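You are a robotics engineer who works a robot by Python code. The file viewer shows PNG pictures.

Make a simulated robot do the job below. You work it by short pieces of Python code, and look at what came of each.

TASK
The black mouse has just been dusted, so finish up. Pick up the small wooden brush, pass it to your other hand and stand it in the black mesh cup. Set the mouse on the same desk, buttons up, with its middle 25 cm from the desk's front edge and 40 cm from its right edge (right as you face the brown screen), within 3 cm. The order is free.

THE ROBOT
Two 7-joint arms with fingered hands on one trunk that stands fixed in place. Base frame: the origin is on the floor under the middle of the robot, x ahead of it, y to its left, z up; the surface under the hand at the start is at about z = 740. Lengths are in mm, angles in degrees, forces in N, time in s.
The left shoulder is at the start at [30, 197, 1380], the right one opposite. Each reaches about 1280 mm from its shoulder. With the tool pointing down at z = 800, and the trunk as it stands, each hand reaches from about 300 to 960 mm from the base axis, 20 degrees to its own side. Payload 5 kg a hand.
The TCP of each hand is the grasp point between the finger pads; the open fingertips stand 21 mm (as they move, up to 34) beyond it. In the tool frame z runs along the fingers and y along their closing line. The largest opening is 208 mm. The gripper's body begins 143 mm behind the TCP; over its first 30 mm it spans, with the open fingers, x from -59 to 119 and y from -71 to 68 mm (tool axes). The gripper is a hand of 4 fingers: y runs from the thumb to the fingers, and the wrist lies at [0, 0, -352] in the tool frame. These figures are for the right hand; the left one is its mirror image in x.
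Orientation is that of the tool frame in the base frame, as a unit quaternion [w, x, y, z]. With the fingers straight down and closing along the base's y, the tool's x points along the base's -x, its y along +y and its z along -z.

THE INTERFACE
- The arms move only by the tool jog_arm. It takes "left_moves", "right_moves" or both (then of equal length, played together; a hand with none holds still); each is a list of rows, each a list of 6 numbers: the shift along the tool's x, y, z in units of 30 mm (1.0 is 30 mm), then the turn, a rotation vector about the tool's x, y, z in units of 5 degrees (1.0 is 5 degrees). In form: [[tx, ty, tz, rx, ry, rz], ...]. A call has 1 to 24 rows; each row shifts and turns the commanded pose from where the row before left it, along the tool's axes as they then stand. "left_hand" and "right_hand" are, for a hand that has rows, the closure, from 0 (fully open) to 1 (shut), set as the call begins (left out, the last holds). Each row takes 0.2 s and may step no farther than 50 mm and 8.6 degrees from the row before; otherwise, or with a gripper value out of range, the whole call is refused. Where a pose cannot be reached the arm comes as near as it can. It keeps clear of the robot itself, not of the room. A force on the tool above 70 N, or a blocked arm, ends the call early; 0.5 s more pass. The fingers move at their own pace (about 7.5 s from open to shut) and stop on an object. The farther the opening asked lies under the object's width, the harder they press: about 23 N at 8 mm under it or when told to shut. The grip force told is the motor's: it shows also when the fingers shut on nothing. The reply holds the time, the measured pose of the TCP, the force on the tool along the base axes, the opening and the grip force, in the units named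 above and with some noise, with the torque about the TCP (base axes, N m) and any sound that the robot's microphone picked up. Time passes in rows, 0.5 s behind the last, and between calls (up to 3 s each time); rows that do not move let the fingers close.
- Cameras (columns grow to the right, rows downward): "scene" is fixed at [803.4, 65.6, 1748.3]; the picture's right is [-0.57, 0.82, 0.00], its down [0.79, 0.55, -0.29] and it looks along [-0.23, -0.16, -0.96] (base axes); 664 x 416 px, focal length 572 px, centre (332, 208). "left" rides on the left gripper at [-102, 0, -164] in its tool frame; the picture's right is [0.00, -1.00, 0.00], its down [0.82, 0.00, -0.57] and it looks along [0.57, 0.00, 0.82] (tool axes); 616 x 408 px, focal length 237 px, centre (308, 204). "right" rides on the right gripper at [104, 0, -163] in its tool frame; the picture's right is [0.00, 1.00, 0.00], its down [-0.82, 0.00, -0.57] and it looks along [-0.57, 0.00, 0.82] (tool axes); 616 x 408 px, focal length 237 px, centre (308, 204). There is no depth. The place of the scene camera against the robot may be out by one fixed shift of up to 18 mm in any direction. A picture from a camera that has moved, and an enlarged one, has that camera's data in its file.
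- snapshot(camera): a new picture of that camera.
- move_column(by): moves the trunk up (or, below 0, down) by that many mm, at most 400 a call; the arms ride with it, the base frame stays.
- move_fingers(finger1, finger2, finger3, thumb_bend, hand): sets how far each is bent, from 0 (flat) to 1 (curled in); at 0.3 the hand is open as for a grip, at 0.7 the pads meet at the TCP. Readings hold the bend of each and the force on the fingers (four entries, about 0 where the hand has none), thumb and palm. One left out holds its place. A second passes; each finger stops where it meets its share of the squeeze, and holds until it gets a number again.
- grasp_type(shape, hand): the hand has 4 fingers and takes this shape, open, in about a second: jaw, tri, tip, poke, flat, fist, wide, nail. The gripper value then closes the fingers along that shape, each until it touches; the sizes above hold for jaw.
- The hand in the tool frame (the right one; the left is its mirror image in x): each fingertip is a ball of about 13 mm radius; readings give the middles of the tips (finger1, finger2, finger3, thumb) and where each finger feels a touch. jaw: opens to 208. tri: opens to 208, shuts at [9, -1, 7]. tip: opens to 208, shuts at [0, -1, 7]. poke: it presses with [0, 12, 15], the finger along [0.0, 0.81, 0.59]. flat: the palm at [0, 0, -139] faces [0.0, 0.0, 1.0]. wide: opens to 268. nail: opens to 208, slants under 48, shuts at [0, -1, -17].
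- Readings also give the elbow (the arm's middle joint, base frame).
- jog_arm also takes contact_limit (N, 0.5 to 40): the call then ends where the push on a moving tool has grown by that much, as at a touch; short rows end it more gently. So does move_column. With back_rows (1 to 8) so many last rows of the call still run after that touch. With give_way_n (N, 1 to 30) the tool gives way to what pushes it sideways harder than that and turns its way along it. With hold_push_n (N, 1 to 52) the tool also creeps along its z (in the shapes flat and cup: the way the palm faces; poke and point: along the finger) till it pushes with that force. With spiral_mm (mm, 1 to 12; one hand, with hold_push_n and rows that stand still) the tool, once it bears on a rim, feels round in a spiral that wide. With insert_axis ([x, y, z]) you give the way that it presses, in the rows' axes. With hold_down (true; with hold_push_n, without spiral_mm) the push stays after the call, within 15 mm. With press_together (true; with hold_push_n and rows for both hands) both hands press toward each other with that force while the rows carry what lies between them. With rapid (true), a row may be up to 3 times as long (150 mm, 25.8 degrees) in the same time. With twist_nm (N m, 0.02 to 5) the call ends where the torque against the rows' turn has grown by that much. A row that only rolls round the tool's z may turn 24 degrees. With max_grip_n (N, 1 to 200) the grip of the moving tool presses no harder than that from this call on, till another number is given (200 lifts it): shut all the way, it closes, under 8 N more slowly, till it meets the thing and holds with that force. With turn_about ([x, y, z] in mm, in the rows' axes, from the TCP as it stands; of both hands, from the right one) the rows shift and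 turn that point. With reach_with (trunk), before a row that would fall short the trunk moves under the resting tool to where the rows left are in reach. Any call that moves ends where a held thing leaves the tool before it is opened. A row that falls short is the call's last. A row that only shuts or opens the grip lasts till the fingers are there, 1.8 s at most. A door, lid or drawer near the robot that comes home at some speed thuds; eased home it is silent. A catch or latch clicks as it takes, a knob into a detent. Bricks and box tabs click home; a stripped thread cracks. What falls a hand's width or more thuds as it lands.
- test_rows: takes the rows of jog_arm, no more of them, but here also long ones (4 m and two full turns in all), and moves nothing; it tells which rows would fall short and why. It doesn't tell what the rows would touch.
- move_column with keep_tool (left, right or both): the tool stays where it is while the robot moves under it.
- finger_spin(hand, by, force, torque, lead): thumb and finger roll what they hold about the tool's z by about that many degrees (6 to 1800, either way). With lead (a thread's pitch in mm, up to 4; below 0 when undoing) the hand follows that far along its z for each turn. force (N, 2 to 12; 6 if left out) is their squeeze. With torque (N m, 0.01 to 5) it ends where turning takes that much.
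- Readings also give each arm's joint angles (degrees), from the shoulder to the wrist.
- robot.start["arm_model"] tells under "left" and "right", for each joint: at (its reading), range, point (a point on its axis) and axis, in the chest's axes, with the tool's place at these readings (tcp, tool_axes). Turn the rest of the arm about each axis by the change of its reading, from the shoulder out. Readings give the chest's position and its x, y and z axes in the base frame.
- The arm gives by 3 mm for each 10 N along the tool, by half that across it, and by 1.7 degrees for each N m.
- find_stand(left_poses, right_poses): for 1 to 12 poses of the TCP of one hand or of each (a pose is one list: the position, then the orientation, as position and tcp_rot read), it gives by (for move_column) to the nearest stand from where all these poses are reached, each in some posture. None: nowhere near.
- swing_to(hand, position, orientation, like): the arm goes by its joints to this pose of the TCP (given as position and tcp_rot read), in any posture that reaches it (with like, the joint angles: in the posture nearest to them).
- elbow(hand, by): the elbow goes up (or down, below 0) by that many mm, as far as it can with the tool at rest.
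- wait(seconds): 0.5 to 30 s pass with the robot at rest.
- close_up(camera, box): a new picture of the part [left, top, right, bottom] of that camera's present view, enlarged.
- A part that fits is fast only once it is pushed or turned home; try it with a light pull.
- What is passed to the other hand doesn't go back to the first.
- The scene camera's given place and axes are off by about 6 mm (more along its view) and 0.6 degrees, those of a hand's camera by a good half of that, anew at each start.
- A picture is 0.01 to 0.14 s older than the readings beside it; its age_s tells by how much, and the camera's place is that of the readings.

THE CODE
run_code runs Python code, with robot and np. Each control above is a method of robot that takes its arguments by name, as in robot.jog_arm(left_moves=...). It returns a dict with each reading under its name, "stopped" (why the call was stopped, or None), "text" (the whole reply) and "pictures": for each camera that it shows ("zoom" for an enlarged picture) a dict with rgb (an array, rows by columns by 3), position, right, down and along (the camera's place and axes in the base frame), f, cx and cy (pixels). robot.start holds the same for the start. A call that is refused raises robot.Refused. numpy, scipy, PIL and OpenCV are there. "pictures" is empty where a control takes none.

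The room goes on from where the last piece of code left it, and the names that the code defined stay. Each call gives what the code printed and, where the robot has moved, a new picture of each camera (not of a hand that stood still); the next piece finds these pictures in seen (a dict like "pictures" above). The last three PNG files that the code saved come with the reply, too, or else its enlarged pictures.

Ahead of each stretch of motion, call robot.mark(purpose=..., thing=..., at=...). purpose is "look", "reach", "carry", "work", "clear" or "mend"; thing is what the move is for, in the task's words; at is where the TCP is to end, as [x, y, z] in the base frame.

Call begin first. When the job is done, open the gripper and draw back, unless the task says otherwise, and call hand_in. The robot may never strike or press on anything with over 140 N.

Request:
begin()

```text
The code runs in /workdir/runs/start0.
time: 0.0
left_position: [643.0, 329.7, 1058.9]
left_tcp_rot: [-0.001, 0.0, 1.0, 0.0]
left_contact_force: [0.0, 0.2, -0.5]
left_torque: [0.0, 0.01, 0.01]
left_grip_width: 207.7
left_gripper_force: 0.0
left_shape: jaw
left_bend: [0.3, 0.3, 0.3, 0.3]
left_finger forces: [0.0, 0.1, 0.0, 0.0, 0.1, 0.0]
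left_fingertips: [[-36.5, 117.0, 8.1], [-0.1, 117.2, 8.0], [36.6, 117.4, 7.7], [0.2, -119.8, 6.0]]
left_joint angles: [0.4, 33.1, -13.2, 105.9, -19.9, 39.2, 93.9]
left_elbow: [326.3, 338.2, 1732.4]
right_position: [682.8, -316.4, 1125.8]
right_tcp_rot: [-0.001, 0.0, 1.0, 0.0]
right_contact_force: [-0.4, -0.2, 0.9]
right_torque: [0.02, 0.01, 0.0]
right_grip_width: 207.7
right_gripper_force: 0.0
right_shape: jaw
right_bend: [0.3, 0.3, 0.3, 0.3]
right_finger forces: [0.0, 0.1, 0.1, 0.0, 0.0, 0.0]
right_fingertips: [[37.0, 116.3, 8.8], [-0.4, 116.1, 9.0], [-36.6, 116.0, 8.8], [0.9, -119.1, 6.2]]
right_joint angles: [12.0, 31.5, 7.0, 98.6, -30.5, 51.9, -76.7]
right_elbow: [310.4, -378.2, 1723.9]
trunk travel left (down, up): [-233.0, 257.0]
chest position: [5.1, -0.1, 1378.9]
chest axes: [[1.0, -0.0002, -0.0041], [0.0002, 1.0, 0.0], [0.0041, 0.0, 1.0]]
at 0 s; pictures: scene, right, left
```

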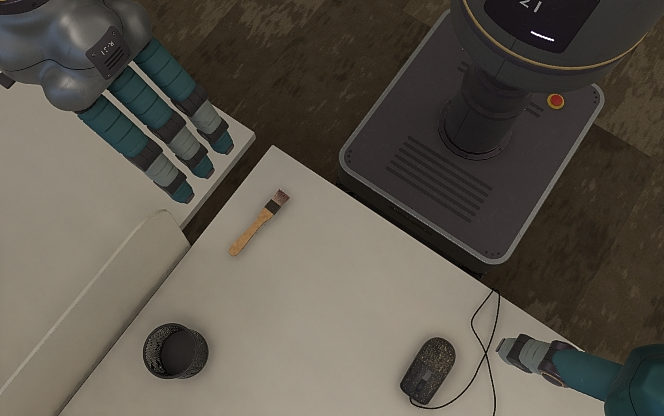

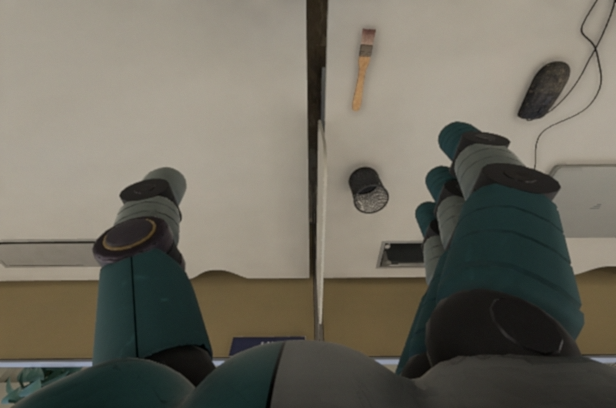

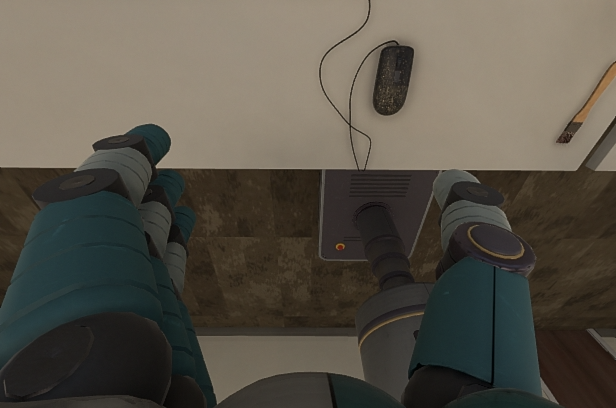

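```python
import numpy as np, json
from PIL import Image
S=robot.start
print(S.keys())
for k,p in S['pictures'].items():
    print(k,{a:(np.round(b,4).tolist() if a!='rgb' else b.shape) for a,b in p.items()})
print(json.dumps(S['arm_model'],default=lambda o:np.array(o).tolist()))
z1=robot.close_up(camera='scene',box=[200,170,330,270])
z2=robot.close_up(camera='scene',box=[120,300,240,400])
z3=robot.close_up(camera='scene',box=[370,280,550,416])
print({a:(np.round(b,4).tolist() if a!='rgb' else b.shape) for a,b in z1['pictures']['zoom'].items()})
```

```text
dict_keys(['stopped', 'text', 'time', 'left_position', 'left_tcp_rot', 'left_contact_force', 'left_torque', 'left_grip_width', 'left_gripper_force', 'left_shape', 'left_bend', 'left_finger forces', 'left_fingertips', 'left_joint angles', 'left_elbow', 'right_position', 'right_tcp_rot', 'right_contact_force', 'right_torque', 'right_grip_width', 'right_gripper_force', 'right_shape', 'right_bend', 'right_finger forces', 'right_fingertips', 'right_joint angles', 'right_elbow', 'trunk travel left (down, up)', 'chest position', 'chest axes', 'pictures', 'arm_model'])
scene {'position': [803.4, 65.6, 1748.3], 'right': [-0.573, 0.8196, 0.0], 'down': [0.7855, 0.5492, -0.2853], 'along': [-0.2338, -0.1634, -0.9584], 'f': 571.5, 'cx': 332.0, 'cy': 208.0, 'age_s': 0.1, 'rgb': (416, 664, 3)}
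right {'position': [579.8, -317.3, 1287.8], 'right': [0.0057, 1.0, 0.0014], 'down': [0.8213, -0.0055, 0.5704], 'along': [0.5704, -0.002, -0.8213], 'f': 236.9, 'cx': 308.0, 'cy': 204.0, 'age_s': 0.043, 'rgb': (408, 616, 3)}
left {'position': [745.6, 330.8, 1222.4], 'right': [0.0053, -1.0, 0.0002], 'down': [-0.8188, -0.0042, 0.5742], 'along': [-0.5742, -0.0033, -0.8188], 'f': 236.9, 'cx': 308.0, 'cy': 204.0, 'age_s': 0.051, 'rgb': (408, 616, 3)}
{"left": {"at": [0.39, 33.08, -13.2, 105.9, -19.93, 39.24, 93.94], "range": [[-129.0, 129.0], [-84.0, 118.0], [-147.0, 147.0], [2.0, 147.0], [-164.0, 164.0], [-115.0, 115.0], [-172.0, 172.0]], "point": [[25.0, 135.8, -165.4], [24.4, 196.9, 1.8], [102.2, 238.6, 114.9], [319.2, 337.6, 354.0], [441.2, 344.0, 271.1], [632.4, 330.9, 39.9], [632.9, 330.9, -30.1]], "axis": [[-0.0038, 0.3429, 0.9394], [-0.0054, 0.9393, -0.3429], [-0.5426, -0.2908, -0.788], [-0.1971, 0.956, -0.2171], [-0.6367, 0.0436, 0.7699], [0.0688, 0.9976, 0.0004], [-0.0073, 0.0001, 1.0]], "slides": [false, false, false, false, false, false, false], "tcp": [635.0, 330.9, -312.3], "tool_axes": [[-1.0, 0.0001, -0.0073], [0.0001, 1.0, -0.0001], [0.0073, -0.0001, -1.0]]}, "right": {"at": [12.03, 31.46, 6.97, 98.59, -30.52, 51.88, -76.7], "range": [[-129.0, 129.0], [-84.0, 118.0], [-147.0, 147.0], [2.0, 147.0], [-164.0, 164.0], [-115.0, 115.0], [-172.0, 172.0]], "point": [[25.0, -135.8, -165.4], [24.4, -196.9, 1.8], [97.2, -253.5, 111.8], [303.9, -380.3, 346.7], [439.9, -370.8, 289.6], [671.1, -316.4, 105.9], [671.6, -316.4, 35.9]], "axis": [[0.0038, 0.3429, -0.9394], [0.207, 0.9188, 0.3362], [0.5073, -0.3946, 0.7661], [0.1039, 0.9105, 0.4002], [0.7701, 0.181, -0.6117], [-0.2301, 0.9732, -0.0017], [0.0072, -0.0001, -1.0]], "slides": [false, false, false, false, false, false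, false], "tcp": [673.7, -316.5, -246.2], "tool_axes": [[-1.0, 0.0, -0.0072], [0.0, 1.0, -0.0001], [0.0072, -0.0001, -1.0]]}}
{'position': [803.4, 65.6, 1748.3], 'right': [-0.573, 0.8196, 0.0], 'down': [0.7855, 0.5492, -0.2853], 'along': [-0.2338, -0.1634, -0.9584], 'f': 2377.3, 'cx': 610.7, 'cy': 158.1, 'age_s': 0.1, 'rgb': (416, 664, 3)}
at 0 s; pictures: 002_zoom.png, 003_zoom.png, 004_zoom.png
```

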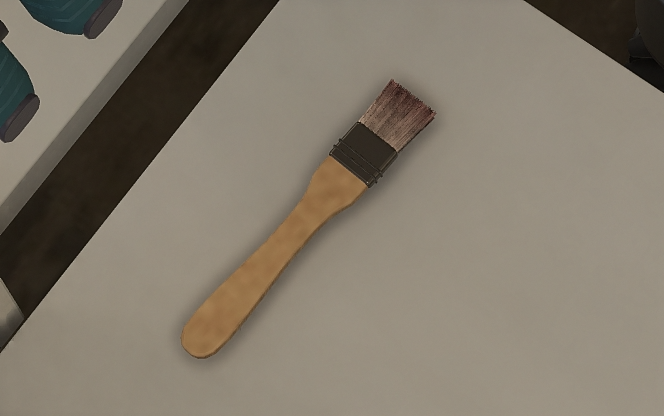

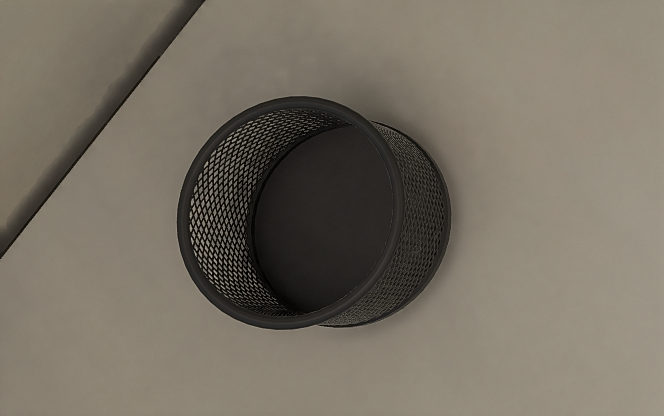

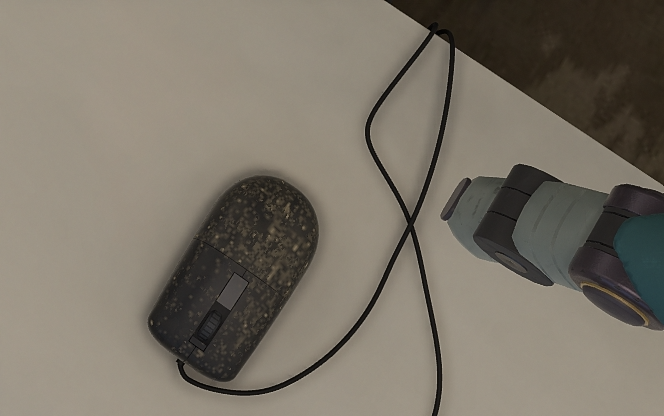

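```python
from scipy.spatial.transform import Rotation as Rot
def ray(p,u,v):
    d=np.array(p['along'])+np.array(p['right'])*(u-p['cx'])/p['f']+np.array(p['down'])*(v-p['cy'])/p['f']
    return np.array(p['position'],float),d/np.linalg.norm(d)
def onz(p,u,v,z=740):
    o,d=ray(p,u,v); return o+d*(z-o[2])/d[2]
def proj(p,X):
    d=np.array(X,float)-np.array(p['position']); z=d@np.array(p['along'])
    return np.array([p['cx']+p['f']*(d@np.array(p['right']))/z,p['cy']+p['f']*(d@np.array(p['down']))/z]).T
def tri(*obs):
    A=np.zeros((3,3));b=np.zeros(3);R=[]
    for p,u,v in obs:
        o,d=ray(p,u,v);M=np.eye(3)-np.outer(d,d);A+=M;b+=M@o;R.append((M,o))
    X=np.linalg.solve(A,b)
    return X,[round(float(np.linalg.norm(M@(X-o))),1) for M,o in R]
np.set_printoptions(precision=1,suppress=True)
Z1,Z2,Z3=[z['pictures']['zoom'] for z in (z1,z2,z3)]
P0=S['pictures']
R1=robot.close_up(camera='right',box=[290,15,450,120])['pictures']['zoom']
R2=robot.close_up(camera='right',box=[300,140,450,240])['pictures']['zoom']
L1=robot.close_up(camera='left',box=[450,50,616,180])['pictures']['zoom']
```

```text
at 0 s; pictures: 005_zoom.png, 006_zoom.png, 007_zoom.png
```

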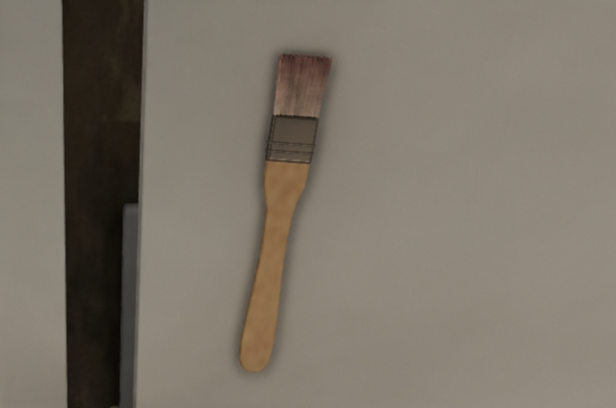

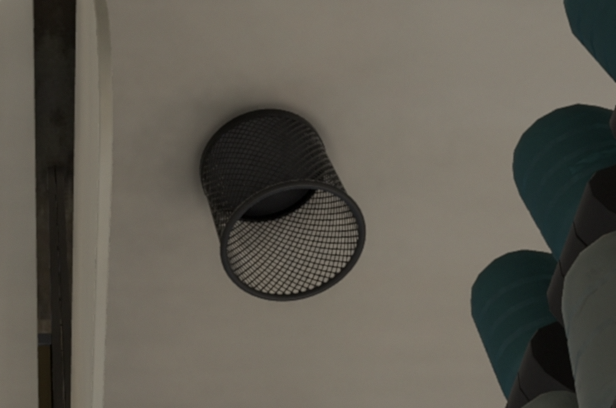

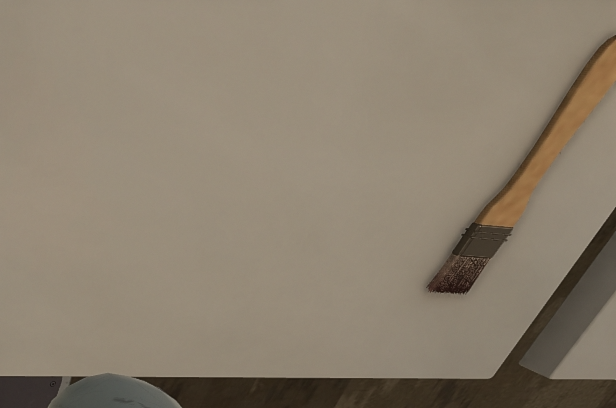

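```python
R3=robot.close_up(camera='right',box=[416,0,616,180])['pictures']['zoom']
R4=robot.close_up(camera='right',box=[290,140,616,380])['pictures']['zoom']
L2=robot.close_up(camera='left',box=[270,0,530,180])['pictures']['zoom']
```

```text
at 0 s; pictures: 008_zoom.png, 009_zoom.png, 010_zoom.png
```

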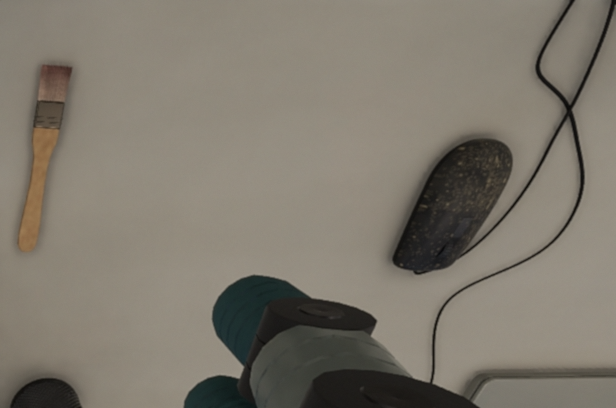

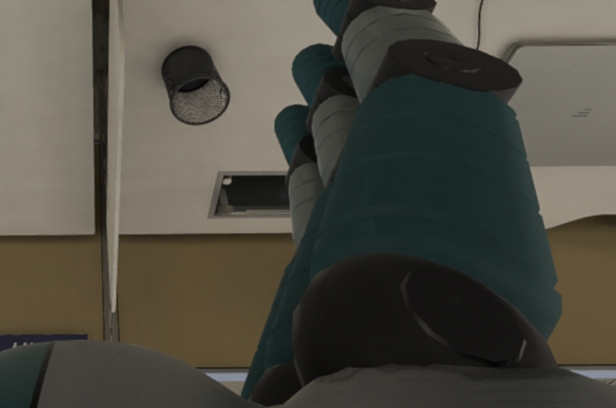

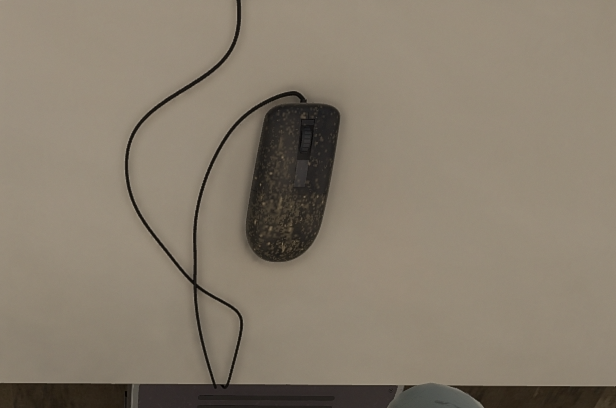

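```python
sc,rc,lc=P0['scene'],P0['right'],P0['left']
print('corner',tri((sc,272.5,145),(L1,491,378)), onz(sc,272.5,145), onz(L1,491,378))
print('front edge', onz(lc,2,167),onz(lc,300,169),onz(lc,570,170), onz(sc,500,294),onz(sc,400,229))
print('right edge', onz(sc,60,414),onz(sc,190,248),onz(rc,328,5),onz(R1,140,200),onz(L1,614,210))
print('brush handle end',tri((Z1,191,356),(R1,252,373)))
print('bristle corners',tri((Z1,392,79),(R1,281,54),(L1,468,293)),tri((Z1,436,113),(R1,332,57),(L1,429,290)))
print('ferrule/wood corners',tri((Z1,330,154),(R1,267,161),(L1,511,228)),tri((Z1,369,186),(R1,310,164),(L1,474,223)))
print('ferrule/bristle corners',tri((Z1,360,122),(R1,274,116),(L1,492,257)),tri((Z1,397,151),(R1,318,118),(L1,455,254)))
print('cup top',tri((Z2,291,212),(R2,293,240)))
print('cord cross',tri((Z3,412,223),(R3,569,108),(L2,195,285)))
print('cord at mouse',tri((Z3,181,360),(R3,416,270),(L2,304,102)))
print('wheel',tri((Z3,208,329),(R3,449,246),(L2,306,136)))
for nm,p,pts in [('sc',Z3,[(148,325),(228,381),(275,176),(318,235),(196,237),(283,300)]),('l',L2,[(339,108),(268,107),(275,262),(247,230),(328,195),(251,190)])]:
    print(nm,[onz(p,u,v,755) for u,v in pts])
```

```text
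corner (array([ 514.8, -266.9,  748.2]), [7.2, 7.2]) [ 519.8 -270.8  740. ] [ 503.2 -277.4  740. ]
front edge [ 505.  1015.1  740. ] [503.6 347.4 740. ] [ 504.2 -262.8  740. ] [517.4 226.9 740. ] [519.2  18.  740. ]
right edge [1109.4 -272.2  740. ] [ 765.8 -273.1  740. ] [ 529.7 -280.6  740. ] [ 624.5 -279.9  740. ] [ 620.8 -277.8  740. ]
brush handle end (array([ 726. , -209.1,  704.2]), [7.2, 7.2])
bristle corners (array([ 571.6, -212.3,  741.4]), [12.4, 8.1, 5.5]) (array([ 572.8, -187.2,  739.4]), [12.4, 8.0, 5.5])
ferrule/wood corners (array([ 614.9, -213.9,  740. ]), [12.7, 7.4, 6.2]) (array([ 616.6, -191.4,  737.3]), [12.4, 7.6, 5.9])
ferrule/bristle corners (array([ 596. , -212.4,  741.1]), [12.5, 7.8, 5.9]) (array([ 597. , -190.5,  738.7]), [12.1, 7.6, 5.6])
cup top (array([ 912.5, -166.4,  798.3]), [8.5, 8.5])
cord cross (array([604.1, 251. , 731.9]), [15.5, 8.3, 9.0])
cord at mouse (array([740.7, 184.7, 736.3]), [14.8, 9.0, 8.6])
wheel (array([717.7, 185.7, 756. ]), [16.6, 13.5, 8.5])
sc [array([749.5, 165.4, 755. ]), array([749. , 216.3, 755. ]), array([642.8, 180.1, 755. ]), array([656.2, 216.2, 755. ]), array([695.6, 161.8, 755. ]), array([696.5, 218.5, 755. ])]
l [array([733.3, 156.5, 755. ]), array([733.7, 208.3, 755. ]), array([624.8, 182.1, 755. ]), array([650. , 209.9, 755. ]), array([676.1, 150.2, 755. ]), array([679.3, 211.5, 755. ])]
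at 0 s; pictures: none, as the robot has not moved
```

```python
L3=robot.close_up(camera='left',box=[514,90,616,158])['pictures']['zoom']
Z4=robot.close_up(camera='scene',box=[0,170,392,416])['pictures']['zoom']
R5=robot.close_up(camera='right',box=[250,60,400,160])['pictures']['zoom']
```

```text
at 0 s; pictures: 011_zoom.png, 012_zoom.png, 013_zoom.png
```

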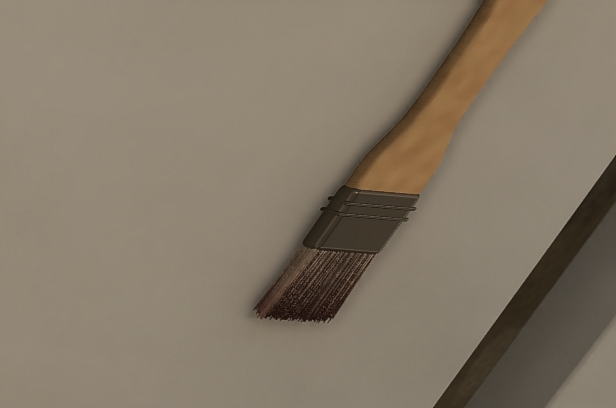

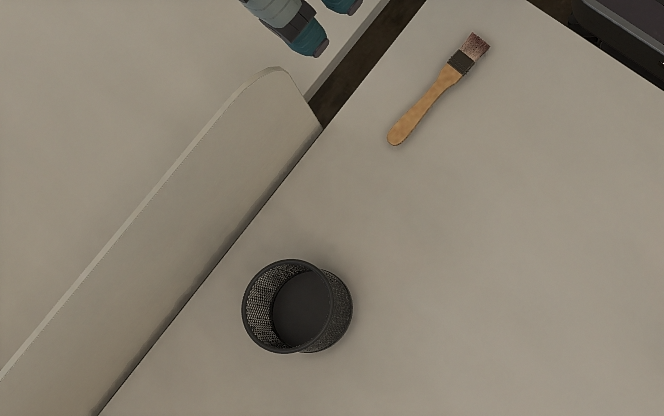

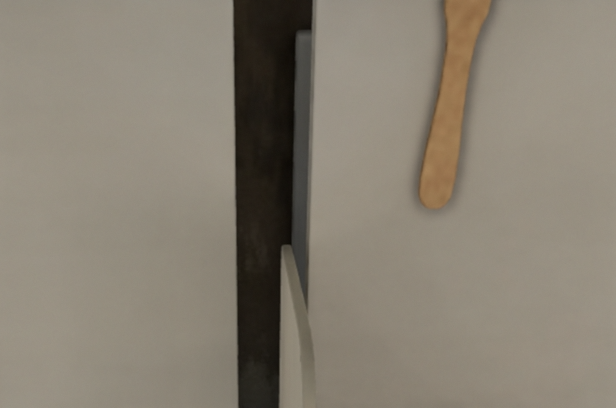

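```python
from scipy.optimize import least_squares
def adj(p,d):
    R=Rot.from_rotvec(np.radians(d[3:6])).as_matrix()
    q=dict(p); q['position']=np.array(p['position'])+d[:3]
    for k in('right','down','along'): q[k]=R@np.array(p[k])
    return q
obs={
'corner':[('s',sc,272.5,145),('l',L1,491,378)],
'hend':[('s',Z1,191,356),('r',R1,252,373)],
'b1':[('s',Z1,392,79),('r',R1,281,54),('l',L3,331,321)],
'b2':[('s',Z1,436,113),('r',R1,332,57),('l',L3,260,317)],
'f1':[('s',Z1,330,154),('r',R1,267,161),('l',L3,419,195)],
'f2':[('s',Z1,369,186),('r',R1,310,164),('l',L3,350,188)],
'g1':[('s',Z1,360,122),('r',R1,274,116),('l',L3,379,252)],
'g2':[('s',Z1,397,151),('r',R1,318,118),('l',L3,312,248)],
'cross':[('s',Z3,412,223),('r',R3,569,108),('l',L2,195,285)],
'cm':[('s',Z3,181,360),('l',L2,304,102)],
'wheel':[('s',Z3,208,329),('l',L2,306,136)],
'btn':[('s',Z3,232,292),('l',L2,302,174)],
}
names=list(obs)
X0=np.concatenate([tri(*[(p,u,v) for c,p,u,v in obs[n]])[0] for n in names])
def res(x):
    D={'s':x[:6],'r':x[6:12],'l':x[12:18]}; r=[]
    r+=list(D['s'][:3]/12)+list(D['s'][3:]/0.45)
    for c in'rl': r+=list(D[c][:3]/2.2)+list(D[c][3:]/0.25)
    for i,n in enumerate(names):
        X=x[18+3*i:21+3*i]
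        for c,p,u,v in obs[n]:
            r+=list((proj(adj(p,D[c]),X)-[u,v])/(0.7 if p is sc else 2))
    r.append((x[20]-740)/4)
    r.append((x[18+3*names.index('cross')+2]-x[20]-4)/1.5)
    r.append((x[18+3*names.index('hend')+2]-x[20]-5)/2)
    r.append((x[18+3*names.index('f1')+2]-x[20]-7)/2)
    return np.array(r)
sol=least_squares(res,np.concatenate([np.zeros(18),X0]))
x=sol.x; D={'s':x[:6],'r':x[6:12],'l':x[12:18]}
print(sol.cost,{k:np.round(v,2).tolist() for k,v in D.items()})
for i,n in enumerate(names): print(n,x[18+3*i:21+3*i])
zt=x[20]
A=lambda p,c:adj(p,D[c])
print('front',onz(A(lc,'l'),2,167,zt),onz(A(lc,'l'),300,169,zt),onz(A(Z3,'s'),385,0,zt),onz(A(Z3,'s'),660,184,zt),onz(A(Z1,'s'),525,0,zt))
print('right',onz(A(Z4,'s'),100,414,zt),onz(A(Z4,'s'),324,128,zt),onz(A(Z1,'s'),279,0,zt),onz(A(R1,'r'),148,10,zt))
# divider
print('div foot',onz(A(R5,'r'),286,245,zt),onz(A(Z4,'s'),322,127,zt))
def ony(p,u,v,y):
    o,d=ray(p,u,v); return o+d*(y-o[1])/d[1]
for uv in [(322,127),(290,76),(270,70),(240,90),(120,233),(3,375)]: print(ony(A(Z4,'s'),*uv,-292))
# cup circles
top=[('s',Z2,[(177,218),(297,96),(405,205),(285,329),(208,137),(372,122),(372,290),(208,298)]),('r',R2,[(220,250),(366,228),(300,179),(280,301)])]
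bot=[('s',Z2,[(451,215),(425,150),(420,288),(340,327)]),('r',R2,[(265,109),(200,170),(220,126),(310,124)])]
def cres(c,ob,z=None):
    r=[]
    for cam,p,pts in ob:
        for u,v in pts:
            X=onz(A(p,cam),u,v,c[2] if z is None else z); r.append(np.hypot(*(X[:2]-c[:2]))-c[3])
    return r
s=least_squares(cres,[900,-160,830,42],args=(top,));print('top',s.x,s.fun)
s=least_squares(cres,[900,-160,742,42],args=(bot,zt+3));print('bot',s.x,s.fun)
print('mouse',[onz(A(Z3,'s'),u,v,zt+15) for u,v in [(148,325),(228,381),(275,176),(318,235),(196,237),(283,300)]],[onz(A(L2,'l'),u,v,zt+15) for u,v in [(339,108),(268,107),(275,262),(247,230),(328,195),(251,190)]])
print('laptop',onz(A(R3,'r'),475,378,zt+10),onz(A(R3,'r'),614,372,zt+10),'cord',onz(A(R3,'r'),432,380,zt),onz(A(R4,'r'),478,48,zt))
```

```text
5.438155273612884 {'s': [-14.0, -6.63, -12.87, -0.15, 0.32, -0.02], 'r': [1.17, 0.18, 1.68, 0.23, -0.17, -0.1], 'l': [-0.7, 0.04, -0.45, 0.07, 0.02, -0.03]}
corner [ 501.9 -277.9  737.4]
hend [ 715.1 -209.6  741.5]
b1 [ 567.  -212.4  745. ]
b2 [ 568.2 -187.5  744.4]
f1 [ 610.2 -214.1  744.9]
f2 [ 611.9 -191.7  743.3]
g1 [ 591.4 -212.5  745.6]
g2 [ 592.3 -190.8  744.1]
cross [600.7 246.  740.7]
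cm [735.3 180.1 744.4]
wheel [715.1 180.8 765.7]
btn [692.  180.5 771.7]
front [ 502.9 1020.2  737.4] [501.5 348.2 737.4] [501.8 171.2 737.4] [503.  349.8 737.4] [ 501.1 -188.   737.4]
right [1088.  -278.2  737.4] [ 741.4 -279.6  737.4] [ 564.2 -278.3  737.4] [ 549.3 -276.3  737.4]
div foot [ 733.7 -288.7  737.4] [ 741.8 -282.1  737.4]
[ 740.4 -292.   708.3]
[ 727.3 -292.   870. ]
[ 736.3 -292.   914.5]
[ 766.2 -292.   936.8]
[ 915.  -292.   939.9]
[1049.7 -292.   939.5]
top [ 892.9 -170.1  829.2   42.1] [ 1.2 -0.5 -1.3  0.2  1.4 -0.6 -0.1  0.7 -2.2  1.1  1.4 -1.4]
bot [ 892.  -170.1  724.    40.3] [-1.1 -1.7 -1.3  1.6  1.4 -1.7  1.4  1.4]
mouse [array([730.5, 155.1, 752.4]), array([730. , 205.5, 752.4]), array([624.8, 169.8, 752.4]), array([638.2, 205.5, 752.4]), array([677.1, 151.6, 752.4]), array([678. , 207.7, 752.4])] [array([732.3, 156.4, 752.4]), array([732.7, 208.3, 752.4]), array([623.3, 182.1, 752.4]), array([648.6, 210. , 752.4]), array([674.8, 150.1, 752.4]), array([678.1, 211.6, 752.4])]
laptop [851.9 306.1 747.4] [846.1 457.1 747.4] cord [858.9 269.8 737.4] [860.6 270.7 737.4]
at 0 s; pictures: none, as the robot has not moved
```

```python
from scipy.spatial.transform import Slerp
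from math import comb
last=S
def q2R(q): return Rot.from_quat([q[1],q[2],q[3],q[0]])
def R2q(R):
    q=R.as_quat(); return [float(q[3]),float(q[0]),float(q[1]),float(q[2])]
def pose(h,r=None):
    r=r or last; return np.array(r[h+'_position'],float),q2R(r[h+'_tcp_rot'])
DOWN=q2R([0,0,1,0])
def Rz(a): return Rot.from_euler('z',a,degrees=True)
def Ry(a): return Rot.from_euler('y',a,degrees=True)
def Rx(a): return Rot.from_euler('x',a,degrees=True)
def ease(n):
    if n<=2: return np.arange(1,n+1)/n
    k=np.arange(n)+.5; w=np.minimum(1,np.minimum(k,n-k)/max(1,n*0.28)); return np.cumsum(w)/w.sum()
def path(p0,R0,p1,R1,n,ctrl=(),rspan=(0,1)):
    P=np.array([p0,*ctrl,p1],float); m=len(P)-1
    t=np.linspace(0,1,400); C=sum(comb(m,i)*(t**i*(1-t)**(m-i))[:,None]*P[i] for i in range(m+1))
    L=np.r_[0,np.cumsum(np.linalg.norm(np.diff(C,axis=0),axis=1))]; L=L/L[-1] if L[-1]>1e-6 else t
    sl=Slerp([0,1],Rot.concatenate([R0,R1])); out=[]
    for s in ease(n):
        out.append((np.array([np.interp(s,L,C[:,j]) for j in range(3)]),sl(float(np.clip((s-rspan[0])/(rspan[1]-rspan[0]),0,1)))))
    return out
def torows(p,R,ps):
    rows=[]
    for p1,R1 in ps:
        rows.append([float(v) for v in np.r_[R.inv().apply(p1-p)/30,np.degrees((R.inv()*R1).as_rotvec())/5]]); p,R=p1,R1
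    return rows
def rows_to(h,p1,R1,n,ctrl=(),rspan=(0,1)):
    p,R=pose(h); R1=R if R1 is None else R1
    rows=torows(p,R,path(p,R,np.array(p1,float),R1,n,ctrl,rspan)); a=np.array(rows)
    print(h,'max step mm %.1f deg %.1f'%(np.linalg.norm(a[:,:3],axis=1).max()*30,np.linalg.norm(a[:,3:],axis=1).max()*5))
    return rows
def show(r,hs=('left','right')):
    global last; last=r
    print('t',r['time'],'stopped',r['stopped'])
    for l in r['text'].split('\n'):
        if l.startswith(('left_','right_')):
            if l.startswith(hs): print(l)
        elif not l.startswith(('time','chest axes','trunk')): print(l)
def tips(h,r=None):
    r=r or last; p,R=pose(h,r); return p+R.apply(np.array(r[h+'_fingertips']))
Rpick=Rz(-3.7)*DOWN
yawH=20
RhR=Rz(yawH)*Rx(42)*Rz(-90)*DOWN
RhL=Rz(yawH)*Rx(-48)*DOWN
print(np.round(RhR.as_matrix().T,2).tolist(),np.round(RhL.as_matrix().T,2).tolist())
pR=np.array([650,-70,930.]); pL=pR+RhR.apply([64,0,0])
Rcup=Ry(-18)*DOWN; print(Rcup.apply([0,0,100]))
pp=lambda p,R:[float(v) for v in p]+R2q(R)
print(robot.find_stand(right_poses=[pp([657,-206,745],Rpick),pp(pR,RhR)],left_poses=[pp(pL,RhL),pp(pL+RhL.apply([0,0,-80]),RhL),pp([878,-170,855],Rcup),pp([850,-170,970],Rcup),pp([679,181,765],DOWN),pp([752,122,765],DOWN)])['text'])
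rows=rows_to('right',[657,-206,815],Rpick,24,ctrl=[[660,-206,1000]])
print(robot.test_rows(right_moves=rows)['text'])
```

```text
[[-0.25, 0.7, 0.67], [0.94, 0.34, 0.0], [-0.23, 0.63, -0.74]] [[-0.94, -0.34, 0.0], [-0.23, 0.63, -0.74], [0.25, -0.7, -0.67]]
[ 30.9   0.  -95.1]
by: -100.0
right max step mm 19.6 deg 0.2
every row is in reach
right fingertips at the last pose, as now bent (base frame): [[627.0, -88.0, 807.0], [664.0, -91.0, 807.0], [701.0, -93.0, 807.0], [649.0, -325.0, 810.0]]
at 0 s; pictures: scene
```

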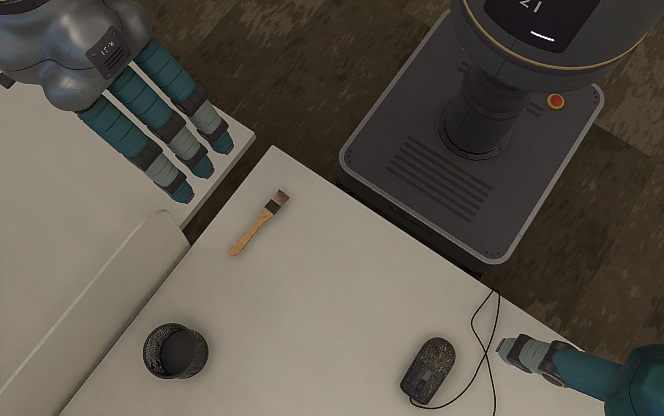

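```python
for nm,k,P in [('pick','right_poses',pp([657,-206,745],Rpick)),('hR','right_poses',pp(pR,RhR)),('hL','left_poses',pp(pL,RhL)),('hLpre','left_poses',pp(pL+RhL.apply([0,0,-80]),RhL)),('cup','left_poses',pp([878,-170,855],Rcup)),('cuppre','left_poses',pp([850,-170,970],Rcup)),('m0','left_poses',pp([679,181,765],DOWN)),('m1','left_poses',pp([752,122,765],DOWN))]:
    print(nm,robot.find_stand(**{k:[P]})['text'])
AM=S['arm_model']
def fk(h,q,r=None):
    r=r or last; m=AM[h]; R=Rot.identity(); t=np.zeros(3); pts=[]
    for i in range(7):
        p=np.array(m['point'][i]); a=np.array(m['axis'][i]); pts.append(R.apply(p)+t)
        Ri=Rot.from_rotvec(a/np.linalg.norm(a)*np.radians(q[i]-m['at'][i]))
        t=t+R.apply(p-Ri.apply(p)); R=R*Ri
    C=np.array(r['chest axes']).T; c=np.array(r['chest position'])
    T=Rot.from_matrix(np.array(m['tool_axes']).T)
    return C@(R.apply(m['tcp'])+t)+c, Rot.from_matrix(C)*R*T, [C@p+c for p in pts]
def ik(h,p,R,q0=None):
    q0=np.array(last[h+'_joint angles'] if q0 is None else q0,float); rg=np.array(AM[h]['range'])
    def f(q):
        a,B,_=fk(h,q); return np.r_[a-p,np.degrees((B*R.inv()).as_rotvec())*5,(q-q0)*0.02]
    s=least_squares(f,q0,bounds=(rg[:,0],rg[:,1])); return s.x,np.linalg.norm(s.fun[:6])
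print(fk('left',S['left_joint angles'])[0])
for nm,h,p,R in [('pick','right',[657,-206,745],Rpick),('hR','right',pR,RhR),('hL','left',pL,RhL),('hLpre','left',pL+RhL.apply([0,0,-80]),RhL),('cup','left',[878,-170,855],Rcup),('cuppre','left',[850,-170,970],Rcup)]:
    q,e=ik(h,np.array(p,float),R); print(nm,q,round(e,1),'elbow',fk(h,q)[2][3],'wrist',fk(h,q)[2][5])
```

```text
pick by: 0.0
hR by: 0.0
hL by: 0.0
hLpre by: 0.0
cup by: -100.0
cuppre by: 0.0
m0 by: 0.0
m1 by: -100.0
[ 639.   330.6 1063.8]
pick [  1.8  68.2 -10.2  94.4 -34.2  18.9 -59.1] 0.0 elbow [ 488.8 -265.  1503.5] wrist [ 657.  -205.9 1097.1]
hR [ 19.5  61.   10.8  86.    8.5  51.6 -36.6] 0.0 elbow [ 445.8 -394.6 1515.9] wrist [ 730.6 -291.3 1191.7]
hL [ 39.2  58.4  35.5 118.8 -11.6   2.3  98.5] 0.0 elbow [ 375.5  506.9 1502.5] wrist [ 544.2  220.6 1208.5]
hLpre [ 47.   50.6  40.4 123.2  -6.    8.   92.8] 0.0 elbow [ 316.6  542.5 1550.3] wrist [ 523.9  276.5 1262.1]
cup [-29.3  84.7 -17.5  57.8 -16.   31.6 128.7] 0.0 elbow [ 454.6  -12.5 1460.2] wrist [ 769.1 -170.  1190. ]
cuppre [-34.1  72.3 -17.9  69.8 -16.4  33.1 129.6] 0.0 elbow [ 424.4   -3.4 1567.1] wrist [ 741.1 -170.  1305. ]
at 0 s; pictures: scene
```

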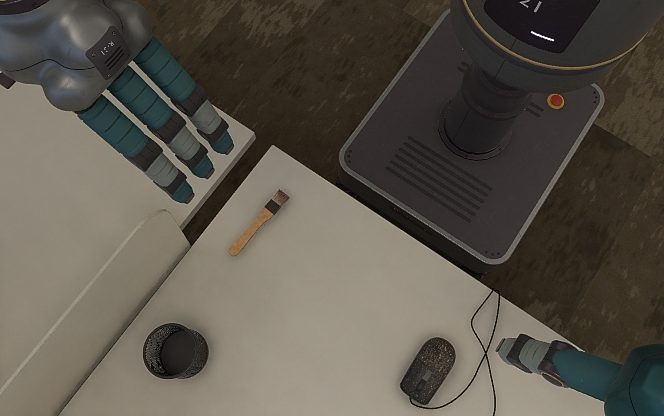

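```python
p,R=pose('left')
seq=[(pL+RhL.apply([0,0,-80]),RhL),(pL,RhL),(np.array([850,-170,970.]),Rcup),(np.array([878,-170,855.]),Rcup),(np.array([850,-170,970.]),Rcup),(np.array([679,181,850.]),DOWN),(np.array([679,181,765.]),DOWN),(np.array([752,122,765.]),DOWN)]
print(robot.test_rows(left_moves=torows(p,R,seq))['text'])
print(robot.test_rows(left_moves=torows(p,R,seq[5:]))['text'])
p,R=pose('right')
print(robot.test_rows(right_moves=torows(p,R,[(np.array([657,-206,742.]),Rpick),(np.array([657,-206,800.]),Rpick),(pR,RhR)]))['text'])
```

```text
every row is in reach
left fingertips at the last pose, as now bent (base frame): [[789.0, 240.0, 759.0], [752.0, 240.0, 759.0], [715.0, 240.0, 759.0], [752.0, 3.0, 761.0]]
every row is in reach
left fingertips at the last pose, as now bent (base frame): [[789.0, 240.0, 759.0], [752.0, 240.0, 759.0], [715.0, 240.0, 759.0], [752.0, 3.0, 761.0]]
every row is in reach
right fingertips at the last pose, as now bent (base frame): [[747.0, 1.0, 949.0], [756.0, -25.0, 924.0], [766.0, -51.0, 899.0], [536.0, -107.0, 926.0]]
at 0 s; pictures: scene
```

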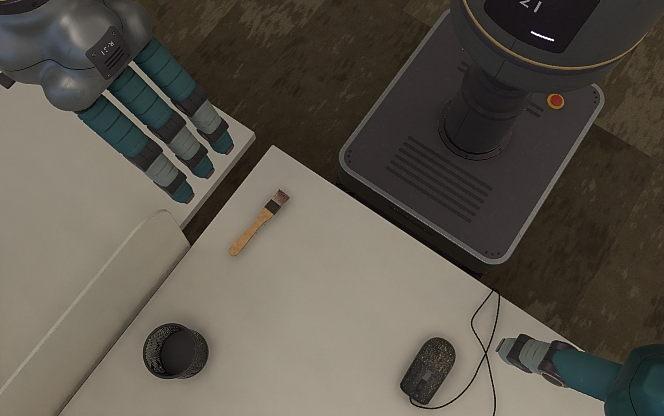

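```python
robot.mark(purpose='reach',thing='small wooden brush',at=[657,-206,745])
r=robot.grasp_type(shape='nail',hand='right'); last=r
rows=rows_to('right',[657,-206,800],Rpick,24,ctrl=[[655,-206,1020]])
r=robot.jog_arm(right_moves=rows,right_hand=0.87); show(r,('right',))
```

```text
right max step mm 20.6 deg 0.2
t 6.8 stopped None
right_position: [655.1, -207.0, 800.8]
right_tcp_rot: [0.0, 0.033, 0.999, -0.004]
right_contact_force: [0.7, 0.5, 0.6]
right_torque: [0.01, 0.02, -0.03]
right_grip_width: 28.2
right_gripper_force: 0.1
right_shape: nail
right_bend: [0.0, 0.7, 0.0, 0.55]
right_finger forces: [0.0, 0.1, 0.0, 0.0, 0.0, 0.1]
right_fingertips: [[36.9, 163.8, -18.4], [-0.3, 26.4, -15.8], [-36.9, 163.7, -19.5], [0.3, -30.2, -19.5]]
right_joint angles: [2.9, 61.1, -6.2, 99.7, -42.4, 22.3, -52.2]
right_elbow: [468.8, -289.7, 1553.3]
right joints allow a turn about the tool's z of: [310.0, -140.0]
chest position: [6.0, 1.6, 1378.1]
at 7 s; pictures: scene, right
```

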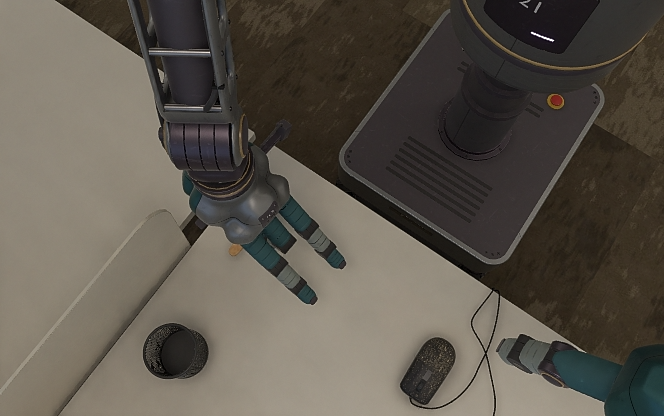

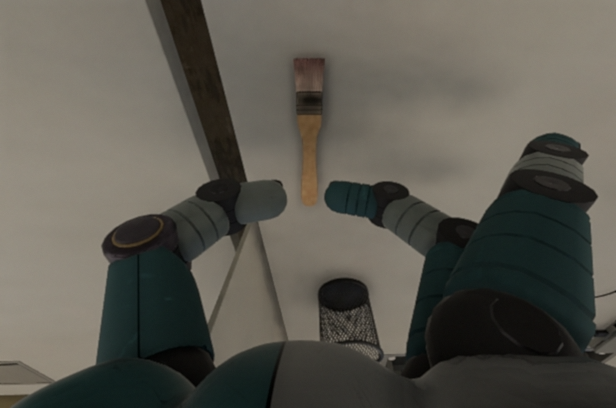

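```python
rc1=seen['right']; sc1=seen['scene']
r=robot.close_up(camera='right',box=[180,45,440,220]); R6=r['pictures']['zoom']
R7=robot.close_up(camera='right',box=[240,150,380,240])['pictures']['zoom']
R8=robot.close_up(camera='right',box=[270,265,420,365])['pictures']['zoom']
print(r['text'])
print(tips('right'))
for n in ['hend','b1','b2','f1','f2']:
    i=names.index(n); print(n,proj(R6,x[18+3*i:21+3*i]),proj(A(R6,'r'),x[18+3*i:21+3*i]))
print(proj(R7,tips('right')),proj(A(R7,'r'),tips('right')))
```

```text
2.33 times; it has an f, cx and cy of its own
[[ 629.1  -41.   817.9]
 [ 657.1 -180.6  816.4]
 [ 702.7  -45.9  819. ]
 [ 652.8 -237.   820.5]]
hend [307.7 387.3] [305.8 381.9]
b1 [269.7  39.5] [266.3  33.1]
b2 [344.2  37.6] [340.6  31.1]
f1 [277.5 171.9] [274.8 166. ]
f2 [336.4 171. ] [333.4 164.9]
[[1416.6   53.8]
 [ 455.4  254.7]
 [1180.5  423.1]
 [ 117.7  266.3]] [[1404.    35. ]
 [ 450.6  240. ]
 [1171.8  405.6]
 [ 114.3  252.6]]
at 7 s; pictures: 033_zoom.png, 034_zoom.png, 035_zoom.png
```

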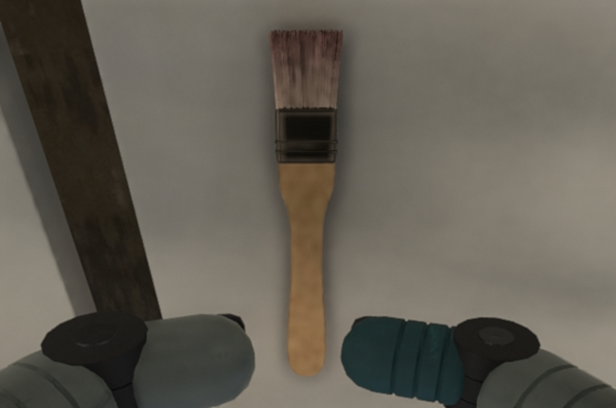

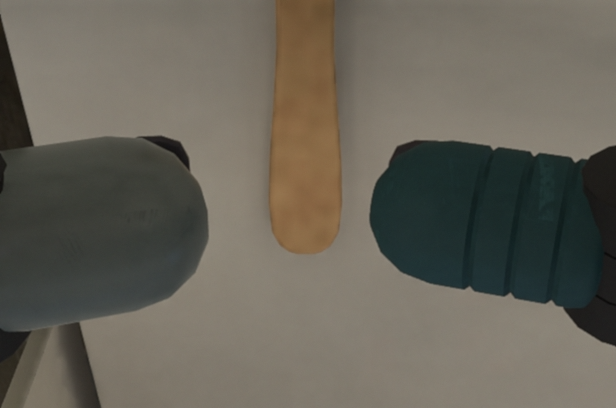

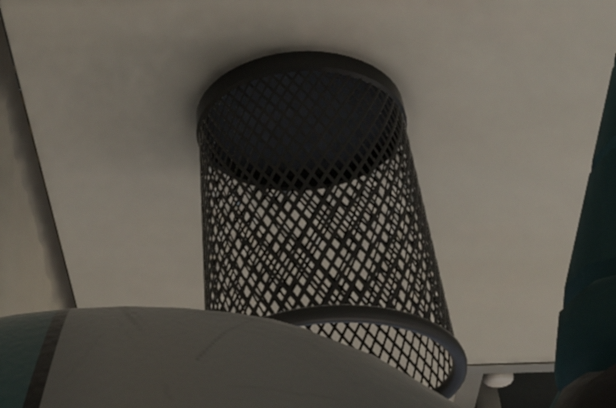

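```python
def adjc(p,d):   # error in the camera's own axes (right, down, along)
    M=np.array([p['right'],p['down'],p['along']]).T
    N=M@Rot.from_rotvec(np.radians(d[3:6])).as_matrix()
    q=dict(p); q['position']=np.array(p['position'])+M@d[:3]; q['right'],q['down'],q['along']=N.T
    return q
for n,uv in dict(hend=(306,377),b1=(271,31),b2=(343,31),f1=(279,163),f2=(334,163),g1=(277,108),g2=(336,108)).items(): obs[n].append(('r',R6,*uv))
T=tips('right'); T0=tips('right',S); TL0=tips('left',S)
known=[('r',R7,445,215,T[1],6),('r',R7,120,222,T[3],6)]
def fit():
    names=list(obs)
    X0=np.concatenate([tri(*[(p,u,v) for c,p,u,v in obs[n]])[0] for n in names])
    def res(x):
        D={'s':x[:6],'r':x[6:12],'l':x[12:18]}; r=[]
        r+=list(D['s'][:3]/12)+list(D['s'][3:]/0.45)
        for c in'rl': r+=list(D[c][:3]/[2.2,2.2,3.5])+list(D[c][3:]/0.3)
        for i,n in enumerate(names):
            X=x[18+3*i:21+3*i]
            for c,p,u,v in obs[n]:
                r+=list((proj(adjc(p,D[c]),X)-[u,v])/(0.7 if p is sc else 2))
        for c,p,u,v,X,sg in known: r+=list((proj(adjc(p,D[c]),X)-[u,v])/sg)
        r.append((x[20]-740)/4)
        r.append((x[18+3*names.index('cross')+2]-x[20]-4)/1.5)
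        r.append((x[18+3*names.index('hend')+2]-x[20]-5)/2)
        r.append((x[18+3*names.index('f1')+2]-x[20]-7)/2)
        return np.array(r)
    sol=least_squares(res,np.concatenate([np.zeros(18),X0])); x=sol.x
    return sol.cost,{'s':x[:6],'r':x[6:12],'l':x[12:18]},{n:x[18+3*i:21+3*i] for i,n in enumerate(names)}
c,D,PT=fit(); A=lambda p,c:adjc(p,D[c]); zt=PT['corner'][2]
print(c,{k:np.round(v,2).tolist() for k,v in D.items()}); print(PT)
for v,(a,b) in {180:(280,334),235:(291,323),260:(291,323),300:(290,324),345:(288,326)}.items():
    a=onz(A(R6,'r'),a,v,zt+5);b=onz(A(R6,'r'),b,v,zt+5);print(v,(a+b)/2,round(np.linalg.norm(a-b),1))
top.append(('r',R8,[(360,305),(300,310),(430,320),(467,365)])); bot.append(('r',R8,[(196,120),(408,115),(305,51),(240,66),(370,66)]))
s=least_squares(cres,[900,-160,830,42],args=(top,));print('top',s.x,s.fun)
s=least_squares(cres,[900,-160,742,42],args=(bot,zt+1));print('bot',s.x,s.fun)
print('div foot',onz(A(R6,'r'),150,408,zt),onz(A(rc1,'r'),249,223,zt),onz(A(rc1,'r'),257,224,zt))
```

```text
10.131504630569657 {'s': [2.56, -10.82, 13.53, 0.25, 0.04, -0.07], 'r': [0.2, 5.92, -3.29, -0.22, 0.14, 0.13], 'l': [-0.78, -0.11, -0.31, 0.06, -0.07, -0.09]}
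{'corner': array([ 504.1, -277.1,  737.6]), 'hend': array([ 717.8, -209.2,  741.5]), 'b1': array([ 569. , -211.8,  744.8]), 'b2': array([ 570.4, -186.8,  744.3]), 'f1': array([ 612.5, -213.3,  744.9]), 'f2': array([ 614.1, -191.3,  743. ]), 'g1': array([ 593.4, -212. ,  745.3]), 'g2': array([ 594.5, -190.1,  744. ]), 'cross': array([602.3, 247.7, 741.7]), 'cm': array([737.2, 181.7, 746.5]), 'wheel': array([717.1, 182.4, 767.7]), 'btn': array([694. , 182. , 773.8])}
180 [ 620.4 -202.6  742.6] 21.5
235 [ 643.1 -204.2  742.6] 13.5
260 [ 654.4 -204.9  742.6] 13.9
300 [ 673.8 -206.3  742.6] 15.4
345 [ 697.9 -207.9  742.6] 18.2
top [ 896.3 -168.9  828.5   42.5] [ 1.   0.  -1.6 -0.9  1.6 -0.4 -1.  -0.1 -2.5  1.2 -0.5  0.7  1.2 -0.3
  0.9  0.5]
bot [ 895.5 -168.3  743.    40.3] [-1.7 -1.4 -2.3  0.9 -0.2 -0.9  0.5  0.2 -0.1  2.4  1.5  0.7  0.6]
div foot [ 734.9 -294.1  737.6] [ 740.2 -286.8  737.6] [ 742.5 -277.1  737.6]
at 7 s; pictures: none, as the robot has not moved
```

```python
robot.mark(purpose='reach',thing='small wooden brush',at=[656,-204,740])
rows=rows_to('right',[656,-203.6,748],Rpick,7,ctrl=[[656,-203.6,775]])
r=robot.jog_arm(right_moves=rows,right_hand=0.885); show(r,('right',))
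r=robot.jog_arm(right_moves=[[0]*6]*5,hold_push_n=3); show(r,('right',))
```

```text
right max step mm 10.5 deg 0.1
t 8.6 stopped None
right_position: [658.3, -203.3, 746.2]
right_tcp_rot: [0.0, 0.034, 0.999, 0.005]
right_contact_force: [-0.4, -0.4, 0.4]
right_torque: [-0.04, -0.06, -0.01]
right_grip_width: 23.4
right_gripper_force: 0.0
right_shape: nail
right_bend: [0.01, 0.71, 0.01, 0.56]
right_finger forces: [0.0, 0.0, 0.0, 0.0, 0.0, 0.1]
right_fingertips: [[36.9, 159.6, -16.3], [0.0, 24.6, -15.7], [-37.0, 159.9, -16.0], [-1.0, -27.8, -18.4]]
right_joint angles: [4.6, 66.8, -6.4, 95.7, -42.9, 20.0, -52.4]
right_elbow: [484.1, -287.4, 1506.3]
right joints allow a turn about the tool's z of: [310.0, -140.0]
chest position: [6.2, 1.5, 1378.1]
t 9.8 stopped None
right_position: [657.1, -202.8, 743.0]
right_tcp_rot: [0.0, 0.035, 0.999, 0.005]
right_contact_force: [0.0, 0.4, -0.8]
right_mean force: [0.09, 0.04, -0.12]
right_torque: [0.01, 0.01, -0.01]
right_grip_width: 23.4
right_gripper_force: 0.1
right_shape: nail
right_bend: [0.01, 0.71, 0.01, 0.56]
right_finger forces: [0.0, 0.0, 0.0, 0.0, 0.0, 0.1]
right_fingertips: [[36.9, 159.6, -16.3], [0.0, 24.6, -15.7], [-37.0, 159.9, -16.0], [-1.0, -27.8, -18.4]]
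right_joint angles: [4.6, 67.2, -6.5, 95.5, -43.0, 19.7, -52.2]
right_elbow: [484.6, -288.1, 1501.4]
right joints allow a turn about the tool's z of: [310.0, -140.0]
chest position: [6.2, 1.5, 1378.0]
at 10 s; pictures: scene, right
```

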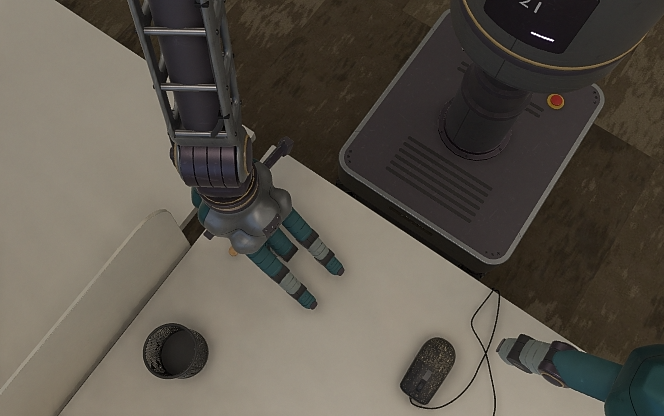

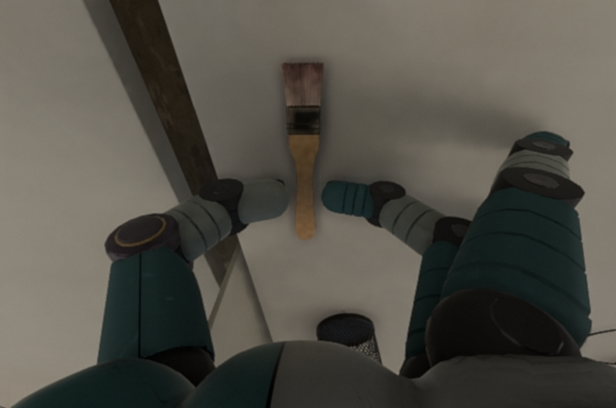

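```python
r=robot.jog_arm(right_moves=[[0,0,0.05,0,0,0]]*2+[[0]*6]*6,hold_push_n=3); show(r,('right',))
R9=robot.close_up(camera='right',box=[230,140,380,240])['pictures']['zoom']
```

```text
t 11.6 stopped None
right_position: [657.5, -202.5, 737.8]
right_tcp_rot: [0.0, 0.035, 0.999, 0.005]
right_contact_force: [-0.3, -0.3, 3.4]
right_mean force: [-0.52, 0.06, 2.48]
right_torque: [-0.04, 0.01, 0.01]
right_grip_width: 23.8
right_gripper_force: 0.0
right_shape: nail
right_bend: [0.01, 0.71, 0.01, 0.56]
right_finger forces: [0.1, 0.8, 0.0, 0.0, 2.7, 0.0]
right_fingertips: [[36.9, 159.6, -16.3], [0.0, 24.0, -16.2], [-37.0, 159.9, -16.0], [0.5, -27.4, -18.3]]
right_touch: [-, [0.5, 21.3, -2.8], -, [0.1, -27.6, -3.6]]
right_joint angles: [4.6, 67.9, -6.8, 95.1, -43.1, 19.5, -52.1]
right_elbow: [487.8, -284.1, 1498.2]
right joints allow a turn about the tool's z of: [310.0, -140.0]
chest position: [5.9, 1.6, 1378.1]
at 12 s; pictures: scene, right, 040_zoom.png
```

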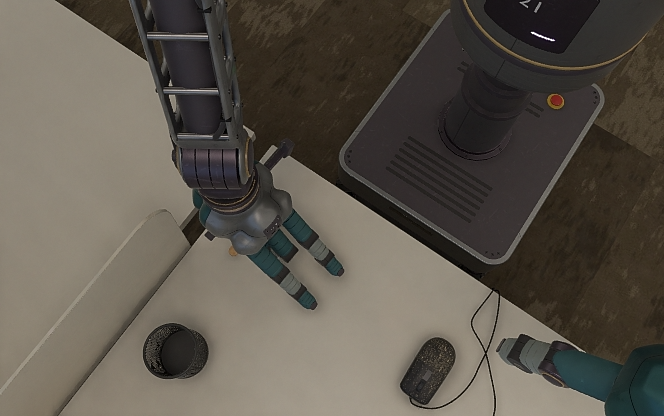

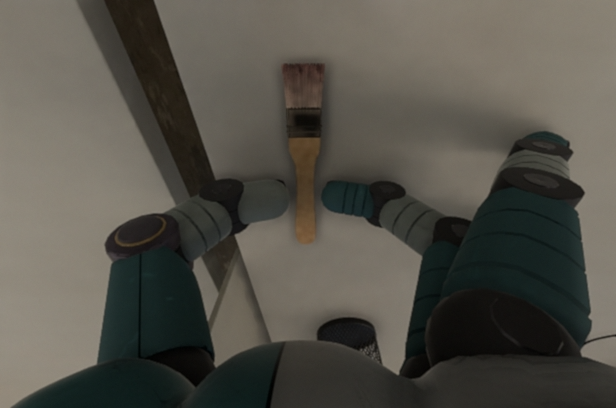

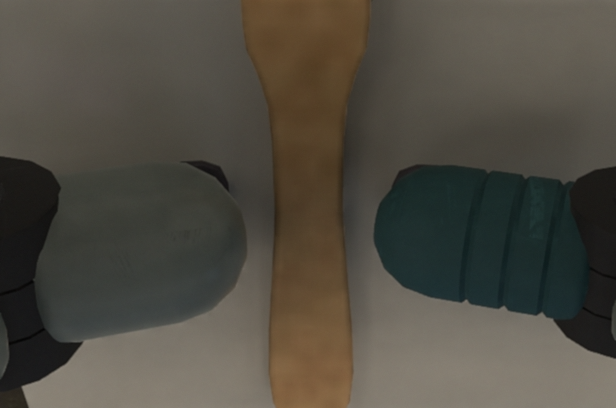

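```python
r=robot.jog_arm(right_moves=[[0]*6]*6,right_hand=1.0,max_grip_n=5,hold_push_n=3); show(r,('right',))
R9=robot.close_up(camera='right',box=[230,140,380,240])['pictures']['zoom']
L4=robot.close_up(camera='left',box=[490,60,616,160])['pictures']['zoom']
```

```text
t 14.1 stopped None
right_position: [658.8, -198.6, 740.3]
right_tcp_rot: [0.003, 0.031, 0.999, 0.021]
right_contact_force: [-0.2, 6.1, 7.9]
right_mean force: [-0.12, 3.3, 5.74]
right_torque: [1.22, -0.08, 0.0]
right_grip_width: 6.0
right_gripper_force: 4.6
right_shape: nail
right_bend: [0.13, 0.74, 0.13, 0.59]
right_finger forces: [4.3, 3.8, 4.3, 0.0, 3.8, 0.1]
right_fingertips: [[37.3, 144.2, -4.5], [-0.3, 14.4, -16.1], [-36.7, 143.6, -4.3], [0.1, -21.2, -18.0]]
right_touch: [[36.8, 143.0, 7.6], [5.3, 4.0, -6.1], [-37.3, 143.0, 7.3], [4.1, -9.9, -5.1]]
right_joint angles: [6.7, 67.1, -4.7, 95.2, -42.8, 19.4, -54.1]
right_elbow: [484.1, -298.5, 1498.9]
right joints allow a turn about the tool's z of: [310.0, -140.0]
chest position: [5.5, 2.0, 1378.1]
at 14 s; pictures: scene, right, 043_zoom.png, 044_zoom.png
```

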